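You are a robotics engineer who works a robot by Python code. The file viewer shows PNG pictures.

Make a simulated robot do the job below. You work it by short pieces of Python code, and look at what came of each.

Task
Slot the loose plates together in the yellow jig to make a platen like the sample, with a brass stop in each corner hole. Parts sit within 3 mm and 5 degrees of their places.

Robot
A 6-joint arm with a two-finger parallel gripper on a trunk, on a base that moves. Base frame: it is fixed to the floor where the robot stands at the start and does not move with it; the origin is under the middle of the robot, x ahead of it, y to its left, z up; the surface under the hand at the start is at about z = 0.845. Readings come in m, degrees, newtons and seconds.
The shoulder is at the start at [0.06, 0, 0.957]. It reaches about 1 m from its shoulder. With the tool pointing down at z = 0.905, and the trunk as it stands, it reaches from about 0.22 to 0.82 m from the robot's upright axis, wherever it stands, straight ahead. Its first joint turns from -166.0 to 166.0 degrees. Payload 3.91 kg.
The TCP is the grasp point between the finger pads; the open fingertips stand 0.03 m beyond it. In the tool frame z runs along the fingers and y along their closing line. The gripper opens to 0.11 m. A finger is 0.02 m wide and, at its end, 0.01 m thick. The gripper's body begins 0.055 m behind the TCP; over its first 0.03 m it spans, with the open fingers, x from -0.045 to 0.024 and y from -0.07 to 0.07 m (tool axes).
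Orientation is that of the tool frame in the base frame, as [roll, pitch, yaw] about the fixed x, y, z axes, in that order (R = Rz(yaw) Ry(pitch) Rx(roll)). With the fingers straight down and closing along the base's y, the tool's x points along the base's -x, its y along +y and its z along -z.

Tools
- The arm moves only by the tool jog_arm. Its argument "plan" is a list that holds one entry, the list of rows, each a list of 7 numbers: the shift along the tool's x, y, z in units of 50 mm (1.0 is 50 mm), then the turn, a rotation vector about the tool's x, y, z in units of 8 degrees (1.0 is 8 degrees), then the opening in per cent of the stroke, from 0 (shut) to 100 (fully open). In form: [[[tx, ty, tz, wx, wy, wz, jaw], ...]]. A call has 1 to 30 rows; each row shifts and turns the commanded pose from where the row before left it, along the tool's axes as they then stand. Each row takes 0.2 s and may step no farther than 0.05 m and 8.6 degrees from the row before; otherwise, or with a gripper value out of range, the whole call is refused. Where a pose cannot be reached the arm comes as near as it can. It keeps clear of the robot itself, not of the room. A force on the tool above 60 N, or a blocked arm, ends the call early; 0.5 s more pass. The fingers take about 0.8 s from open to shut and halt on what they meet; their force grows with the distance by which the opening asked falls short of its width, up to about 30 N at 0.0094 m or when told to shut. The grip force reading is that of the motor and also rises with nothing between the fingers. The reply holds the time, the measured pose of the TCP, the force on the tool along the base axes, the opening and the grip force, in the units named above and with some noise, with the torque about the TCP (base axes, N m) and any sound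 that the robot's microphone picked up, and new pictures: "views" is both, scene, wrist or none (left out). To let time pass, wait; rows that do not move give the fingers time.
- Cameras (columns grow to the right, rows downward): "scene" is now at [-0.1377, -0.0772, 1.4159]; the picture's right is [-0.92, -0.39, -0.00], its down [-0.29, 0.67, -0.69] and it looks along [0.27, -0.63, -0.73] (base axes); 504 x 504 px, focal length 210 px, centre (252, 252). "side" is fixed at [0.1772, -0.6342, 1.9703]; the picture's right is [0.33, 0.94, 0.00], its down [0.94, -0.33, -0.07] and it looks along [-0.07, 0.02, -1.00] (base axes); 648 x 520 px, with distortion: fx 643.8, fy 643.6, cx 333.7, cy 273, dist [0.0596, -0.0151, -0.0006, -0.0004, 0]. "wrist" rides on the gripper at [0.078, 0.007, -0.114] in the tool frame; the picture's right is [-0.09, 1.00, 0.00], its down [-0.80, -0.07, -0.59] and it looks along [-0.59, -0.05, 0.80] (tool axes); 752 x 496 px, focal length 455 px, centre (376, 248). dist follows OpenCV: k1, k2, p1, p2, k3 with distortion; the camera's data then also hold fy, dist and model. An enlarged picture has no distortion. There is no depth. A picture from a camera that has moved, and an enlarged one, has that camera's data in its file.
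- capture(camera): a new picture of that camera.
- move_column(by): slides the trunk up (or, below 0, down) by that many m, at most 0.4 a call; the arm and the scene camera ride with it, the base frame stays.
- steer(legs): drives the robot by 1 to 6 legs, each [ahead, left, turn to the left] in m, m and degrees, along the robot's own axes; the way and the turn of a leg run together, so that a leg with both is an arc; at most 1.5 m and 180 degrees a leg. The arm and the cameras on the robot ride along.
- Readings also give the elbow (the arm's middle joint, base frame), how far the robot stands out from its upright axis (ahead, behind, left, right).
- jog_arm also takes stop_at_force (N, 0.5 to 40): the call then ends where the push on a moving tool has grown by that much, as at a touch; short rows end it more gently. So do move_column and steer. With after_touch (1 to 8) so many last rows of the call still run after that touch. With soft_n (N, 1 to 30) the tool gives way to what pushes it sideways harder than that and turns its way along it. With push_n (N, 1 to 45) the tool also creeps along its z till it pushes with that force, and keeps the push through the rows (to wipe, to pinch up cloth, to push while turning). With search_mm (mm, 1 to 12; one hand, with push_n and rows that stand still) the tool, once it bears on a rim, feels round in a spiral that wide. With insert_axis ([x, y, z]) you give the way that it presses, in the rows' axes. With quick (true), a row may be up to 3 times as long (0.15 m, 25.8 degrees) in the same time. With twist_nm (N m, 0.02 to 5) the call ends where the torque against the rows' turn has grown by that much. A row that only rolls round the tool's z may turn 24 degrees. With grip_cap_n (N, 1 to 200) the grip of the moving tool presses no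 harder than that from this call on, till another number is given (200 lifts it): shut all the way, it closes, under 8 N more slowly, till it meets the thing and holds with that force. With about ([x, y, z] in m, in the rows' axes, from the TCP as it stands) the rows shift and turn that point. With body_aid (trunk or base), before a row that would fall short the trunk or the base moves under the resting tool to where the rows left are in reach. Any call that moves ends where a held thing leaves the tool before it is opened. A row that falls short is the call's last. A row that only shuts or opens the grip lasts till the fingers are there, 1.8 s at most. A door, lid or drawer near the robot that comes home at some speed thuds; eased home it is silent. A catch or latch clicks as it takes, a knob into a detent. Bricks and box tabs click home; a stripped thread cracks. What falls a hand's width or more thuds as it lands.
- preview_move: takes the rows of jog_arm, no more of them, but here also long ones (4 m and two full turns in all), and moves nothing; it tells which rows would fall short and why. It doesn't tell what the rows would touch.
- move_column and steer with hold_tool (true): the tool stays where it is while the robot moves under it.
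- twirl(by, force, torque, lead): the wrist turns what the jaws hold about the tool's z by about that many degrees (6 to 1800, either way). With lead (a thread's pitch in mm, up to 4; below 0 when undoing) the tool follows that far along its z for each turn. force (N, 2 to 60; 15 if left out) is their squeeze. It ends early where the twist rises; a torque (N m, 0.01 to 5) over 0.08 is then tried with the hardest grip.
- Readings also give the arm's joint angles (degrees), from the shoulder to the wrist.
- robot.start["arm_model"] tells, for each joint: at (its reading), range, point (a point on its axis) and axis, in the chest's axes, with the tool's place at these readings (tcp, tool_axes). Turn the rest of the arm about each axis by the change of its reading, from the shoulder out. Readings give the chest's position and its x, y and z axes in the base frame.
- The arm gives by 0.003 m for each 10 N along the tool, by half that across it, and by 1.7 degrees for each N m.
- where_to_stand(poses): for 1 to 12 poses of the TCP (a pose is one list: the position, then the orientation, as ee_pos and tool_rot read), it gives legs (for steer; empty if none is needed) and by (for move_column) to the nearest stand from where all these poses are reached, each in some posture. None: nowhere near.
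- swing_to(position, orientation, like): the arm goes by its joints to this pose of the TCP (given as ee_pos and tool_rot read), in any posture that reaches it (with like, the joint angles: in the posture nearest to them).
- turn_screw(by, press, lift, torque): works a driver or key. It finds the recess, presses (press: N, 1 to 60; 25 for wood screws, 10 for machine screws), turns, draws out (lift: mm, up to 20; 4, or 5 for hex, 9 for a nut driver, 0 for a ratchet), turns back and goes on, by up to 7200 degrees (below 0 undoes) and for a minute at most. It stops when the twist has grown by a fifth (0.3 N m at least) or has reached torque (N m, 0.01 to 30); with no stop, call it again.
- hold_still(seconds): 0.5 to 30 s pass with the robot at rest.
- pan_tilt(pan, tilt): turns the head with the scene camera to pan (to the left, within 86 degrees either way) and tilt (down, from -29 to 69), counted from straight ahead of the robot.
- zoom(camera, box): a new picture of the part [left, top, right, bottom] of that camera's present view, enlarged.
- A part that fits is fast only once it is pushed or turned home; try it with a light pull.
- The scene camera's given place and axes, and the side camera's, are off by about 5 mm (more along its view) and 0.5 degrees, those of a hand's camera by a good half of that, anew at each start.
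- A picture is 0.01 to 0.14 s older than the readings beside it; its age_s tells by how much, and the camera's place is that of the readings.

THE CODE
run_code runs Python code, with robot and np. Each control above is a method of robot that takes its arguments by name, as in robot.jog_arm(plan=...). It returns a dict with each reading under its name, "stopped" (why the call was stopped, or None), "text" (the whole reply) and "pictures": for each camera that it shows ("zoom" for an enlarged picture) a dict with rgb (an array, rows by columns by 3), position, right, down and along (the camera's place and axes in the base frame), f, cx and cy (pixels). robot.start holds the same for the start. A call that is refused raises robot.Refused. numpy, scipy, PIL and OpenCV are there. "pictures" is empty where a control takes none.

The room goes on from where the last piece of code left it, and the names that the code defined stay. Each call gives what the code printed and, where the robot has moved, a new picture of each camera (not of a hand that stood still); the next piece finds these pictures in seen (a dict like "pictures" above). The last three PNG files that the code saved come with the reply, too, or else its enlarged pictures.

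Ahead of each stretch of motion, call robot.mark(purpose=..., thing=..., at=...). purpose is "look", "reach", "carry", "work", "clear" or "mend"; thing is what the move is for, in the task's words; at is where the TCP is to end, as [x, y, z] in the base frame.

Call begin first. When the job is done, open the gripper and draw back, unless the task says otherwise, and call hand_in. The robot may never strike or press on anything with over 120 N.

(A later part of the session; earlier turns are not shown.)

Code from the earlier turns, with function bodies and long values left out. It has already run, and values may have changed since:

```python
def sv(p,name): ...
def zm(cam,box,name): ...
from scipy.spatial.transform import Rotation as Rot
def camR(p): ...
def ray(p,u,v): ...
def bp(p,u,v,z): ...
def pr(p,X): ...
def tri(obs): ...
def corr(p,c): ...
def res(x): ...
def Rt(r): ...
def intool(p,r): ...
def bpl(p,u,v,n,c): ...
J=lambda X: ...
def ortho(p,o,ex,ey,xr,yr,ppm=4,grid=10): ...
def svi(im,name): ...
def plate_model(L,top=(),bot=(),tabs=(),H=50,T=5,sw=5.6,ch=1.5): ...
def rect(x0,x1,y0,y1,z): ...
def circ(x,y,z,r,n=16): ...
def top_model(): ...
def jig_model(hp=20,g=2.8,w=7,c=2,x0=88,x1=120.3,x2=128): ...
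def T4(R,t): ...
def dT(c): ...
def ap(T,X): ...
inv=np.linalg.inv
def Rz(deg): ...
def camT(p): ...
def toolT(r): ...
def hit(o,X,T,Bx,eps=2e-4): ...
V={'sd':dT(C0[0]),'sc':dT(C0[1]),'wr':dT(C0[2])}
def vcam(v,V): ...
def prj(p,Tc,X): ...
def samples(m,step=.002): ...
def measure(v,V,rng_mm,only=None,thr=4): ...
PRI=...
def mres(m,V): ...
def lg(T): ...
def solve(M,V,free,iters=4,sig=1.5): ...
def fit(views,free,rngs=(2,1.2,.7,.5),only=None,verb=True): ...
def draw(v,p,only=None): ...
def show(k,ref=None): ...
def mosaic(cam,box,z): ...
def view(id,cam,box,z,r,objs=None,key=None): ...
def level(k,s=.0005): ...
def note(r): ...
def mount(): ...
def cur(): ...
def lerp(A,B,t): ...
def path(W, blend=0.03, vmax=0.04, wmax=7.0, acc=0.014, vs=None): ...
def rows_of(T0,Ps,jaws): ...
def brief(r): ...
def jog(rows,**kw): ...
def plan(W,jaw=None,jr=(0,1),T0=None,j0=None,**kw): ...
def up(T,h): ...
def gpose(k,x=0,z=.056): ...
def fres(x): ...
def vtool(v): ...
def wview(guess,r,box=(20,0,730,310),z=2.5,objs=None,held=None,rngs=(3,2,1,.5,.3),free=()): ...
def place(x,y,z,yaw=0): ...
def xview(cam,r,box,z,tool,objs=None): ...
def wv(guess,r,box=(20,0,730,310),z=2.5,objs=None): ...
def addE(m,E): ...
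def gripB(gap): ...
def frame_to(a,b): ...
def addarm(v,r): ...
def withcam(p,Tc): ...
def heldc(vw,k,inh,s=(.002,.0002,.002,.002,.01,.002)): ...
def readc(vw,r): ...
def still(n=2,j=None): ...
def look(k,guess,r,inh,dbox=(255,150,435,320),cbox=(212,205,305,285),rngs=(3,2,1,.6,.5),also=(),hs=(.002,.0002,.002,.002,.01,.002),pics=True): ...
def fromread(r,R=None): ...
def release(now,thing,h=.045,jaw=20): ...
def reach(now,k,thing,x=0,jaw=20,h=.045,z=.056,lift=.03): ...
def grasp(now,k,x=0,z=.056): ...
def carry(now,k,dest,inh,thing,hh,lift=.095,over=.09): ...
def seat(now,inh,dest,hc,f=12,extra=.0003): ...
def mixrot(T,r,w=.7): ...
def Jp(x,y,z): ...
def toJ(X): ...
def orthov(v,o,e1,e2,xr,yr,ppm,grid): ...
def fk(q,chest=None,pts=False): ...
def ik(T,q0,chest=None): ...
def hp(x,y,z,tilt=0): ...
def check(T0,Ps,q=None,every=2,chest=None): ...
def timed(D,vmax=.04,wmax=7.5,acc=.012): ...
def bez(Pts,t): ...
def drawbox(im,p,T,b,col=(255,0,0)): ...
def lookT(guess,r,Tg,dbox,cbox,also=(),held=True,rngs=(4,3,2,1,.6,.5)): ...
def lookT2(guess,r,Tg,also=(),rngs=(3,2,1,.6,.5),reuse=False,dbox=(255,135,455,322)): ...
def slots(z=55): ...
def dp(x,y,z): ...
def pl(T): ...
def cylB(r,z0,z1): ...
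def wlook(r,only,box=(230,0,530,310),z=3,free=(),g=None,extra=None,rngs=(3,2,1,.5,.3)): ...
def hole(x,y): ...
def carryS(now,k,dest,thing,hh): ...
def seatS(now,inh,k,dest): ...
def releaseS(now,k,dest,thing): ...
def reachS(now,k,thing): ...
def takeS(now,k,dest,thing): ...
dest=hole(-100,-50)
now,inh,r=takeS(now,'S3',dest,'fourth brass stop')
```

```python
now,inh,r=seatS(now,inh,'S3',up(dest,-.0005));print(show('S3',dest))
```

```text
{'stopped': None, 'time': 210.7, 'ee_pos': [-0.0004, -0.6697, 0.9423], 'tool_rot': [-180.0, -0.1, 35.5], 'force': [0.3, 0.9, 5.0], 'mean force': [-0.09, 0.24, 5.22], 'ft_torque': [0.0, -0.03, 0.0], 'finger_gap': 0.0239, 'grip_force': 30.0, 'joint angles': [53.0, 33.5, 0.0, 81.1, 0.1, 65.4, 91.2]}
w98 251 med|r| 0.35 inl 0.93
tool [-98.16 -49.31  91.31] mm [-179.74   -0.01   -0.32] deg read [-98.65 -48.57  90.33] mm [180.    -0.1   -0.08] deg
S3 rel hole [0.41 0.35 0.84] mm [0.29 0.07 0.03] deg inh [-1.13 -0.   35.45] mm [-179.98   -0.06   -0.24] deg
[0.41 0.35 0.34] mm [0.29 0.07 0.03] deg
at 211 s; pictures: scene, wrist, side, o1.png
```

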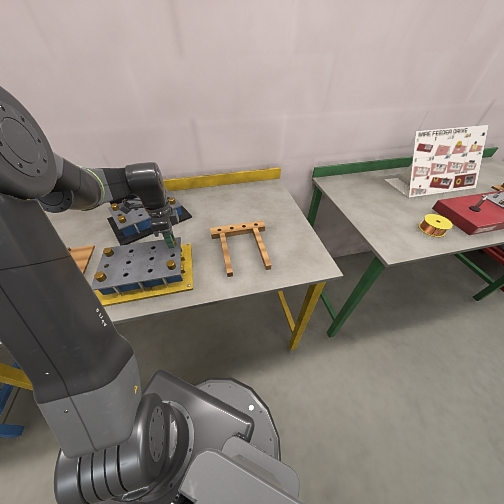

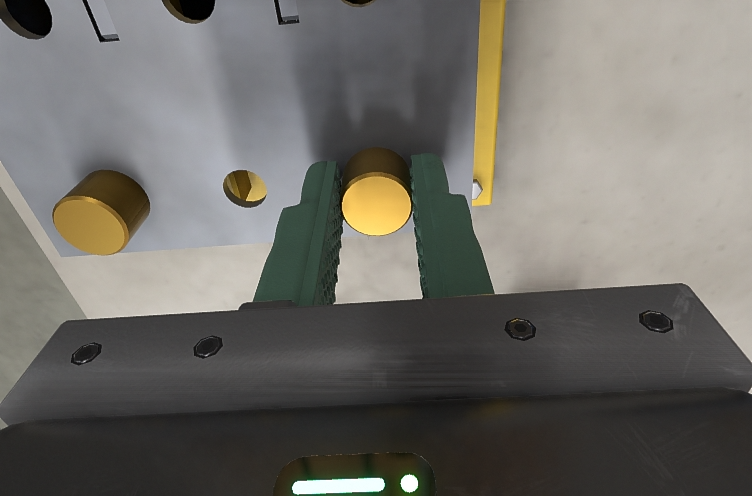

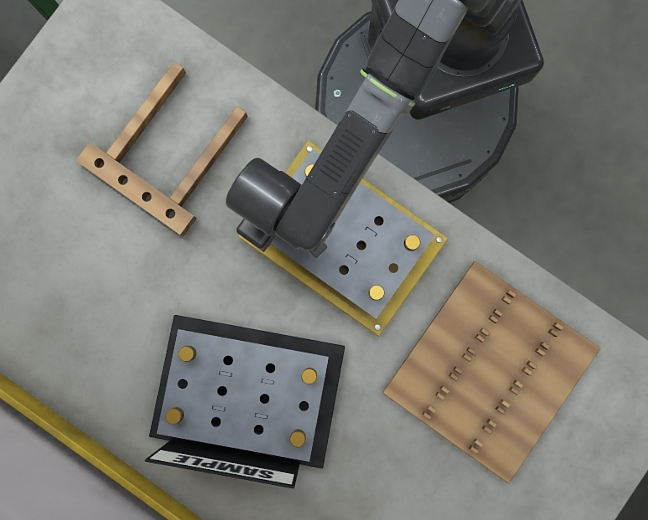

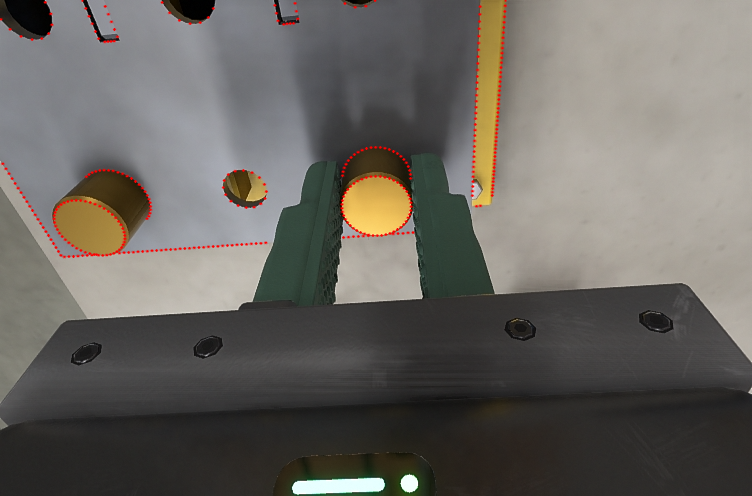

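```python
end=dp(-270,20,210)
robot.mark(purpose='clear',thing='fourth brass stop',at=end[:3,3].tolist())
r=jog(still(1,40)+plan([up(now,.085),end],T0=now,j0=40,jaw=100,jr=(.35,.9),blend=.04,acc=.012)+still(1,100))
V['S3']=dest.copy();g=fromread(r)
vd=xview('side',r,(235,135,455,335),5,g);addarm(vd,r);vc=xview('scene',r,(88,225,198,312),5,g);V[vc['id']]=np.eye(4);PRI[vc['id']]=(np.eye(4),[.003]*3+[.004]*3)
for k in('S0','S1','S2','S3'): PRI[k]=(V[k].copy(),[.003]*3+[.02,.02,.001])
fit([vd],['T','S0','S1','S2','S3'],rngs=(2,1,.6,.4),only=['T','J','S0','S1','S2','S3'])
for k in('T','S0','S1','S2','S3'): print(k,show(k,'J'))
slots();zm('side',[130,130,470,500],'sd_fin');zm('scene',[85,165,235,315],'sc_fin')
```

```text
{'stopped': None, 'time': 214.3, 'ee_pos': [-0.1828, -0.7115, 1.0594], 'tool_rot': [179.8, -0.3, 35.5], 'force': [0.7, -0.7, 0.5], 'ft_torque': [-0.02, 0.01, 0.02], 'finger_gap': 0.1098, 'grip_force': 0.0, 'joint angles': [74.4, 24.8, 0.0, 73.7, 0.3, 81.2, 69.7]}
si99 1540 med|r| 0.15 inl 0.98
T [ 0.29  0.78 49.64] mm [ 0.26  0.05 -0.11] deg
S0 [100.23 -49.84  55.04] mm [ 0.15 -0.08 -0.11] deg
S1 [100.72  50.74  54.79] mm [ 0.17 -0.01 -0.11] deg
S2 [-99.54  50.96  54.88] mm [ 0.12  0.04 -0.11] deg
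S3 [-99.72 -48.75  55.01] mm [ 0.09  0.05 -0.11] deg
sd_fin (520, 648, 3) {'position': array([ 0.1772, -0.6342,  1.9703]), 'right': array([0.3273, 0.9449, 0.    ]), 'down': array([ 0.9423, -0.3263, -0.0747]), 'along': array([-0.0706,  0.0244, -0.9972]), 'f': 908.9, 'cx': 370.9, 'cy': 201.1, 'age_s': 0.096}
sc_fin (504, 504, 3) {'position': array([-0.4467, -0.3026,  1.4159]), 'right': array([-0.9222, -0.3868, -0.0007]), 'down': array([-0.2811,  0.6714, -0.6857]), 'along': array([ 0.2657, -0.6321, -0.7279]), 'f': 704.2, 'cx': 561.1, 'cy': 292.3, 'age_s': 0.038}
at 214 s; pictures: scene, wrist, side, o2.png, sd_fin.png, sc_fin.png
```

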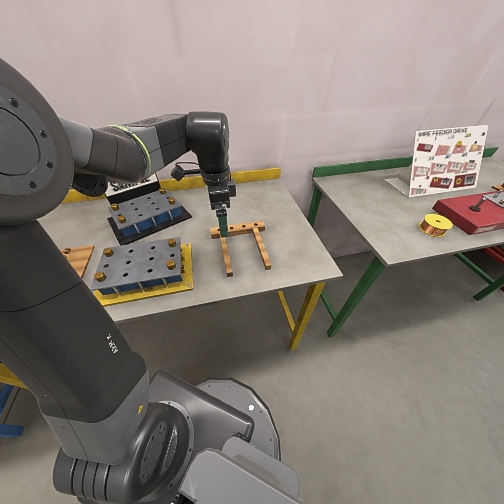

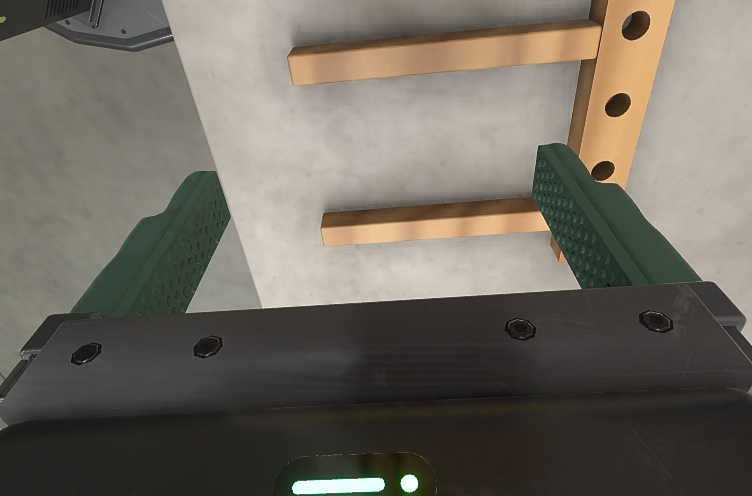

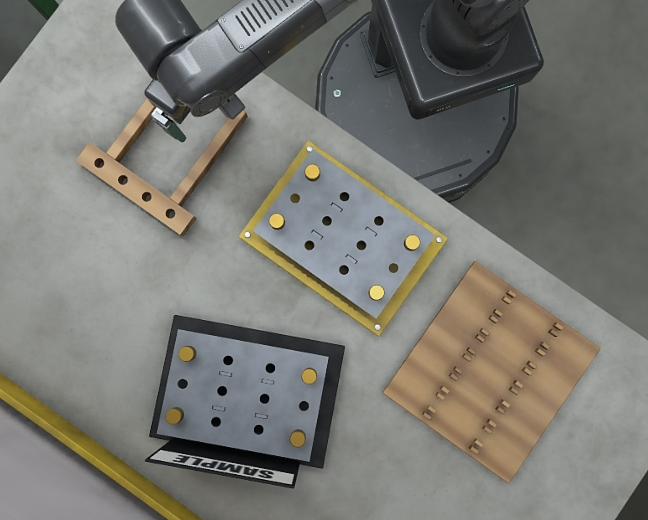

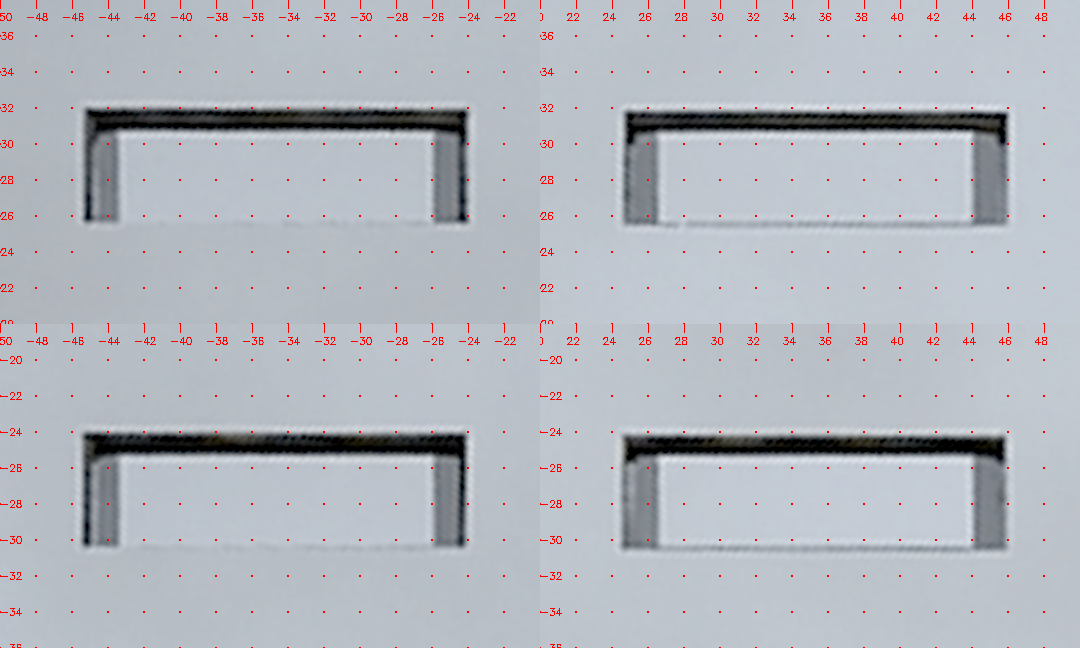

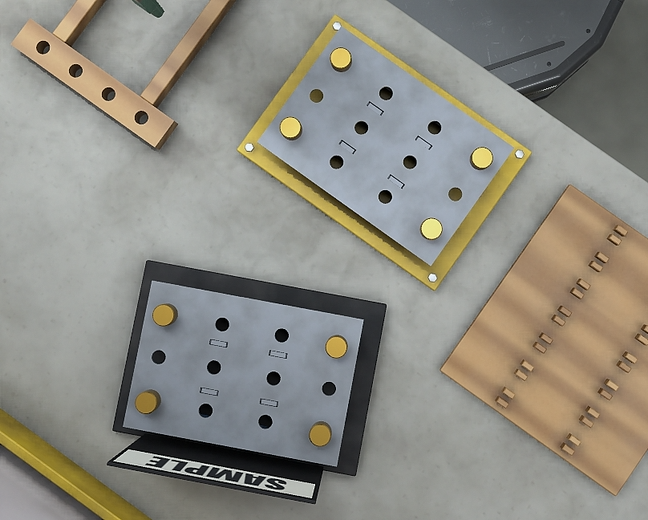

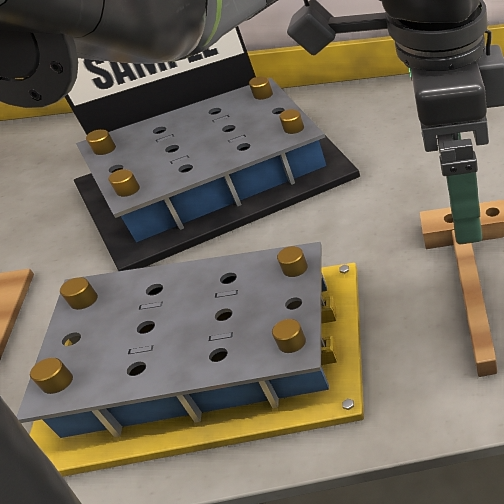

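Request:
hand_in()

```text
Handed in.
```

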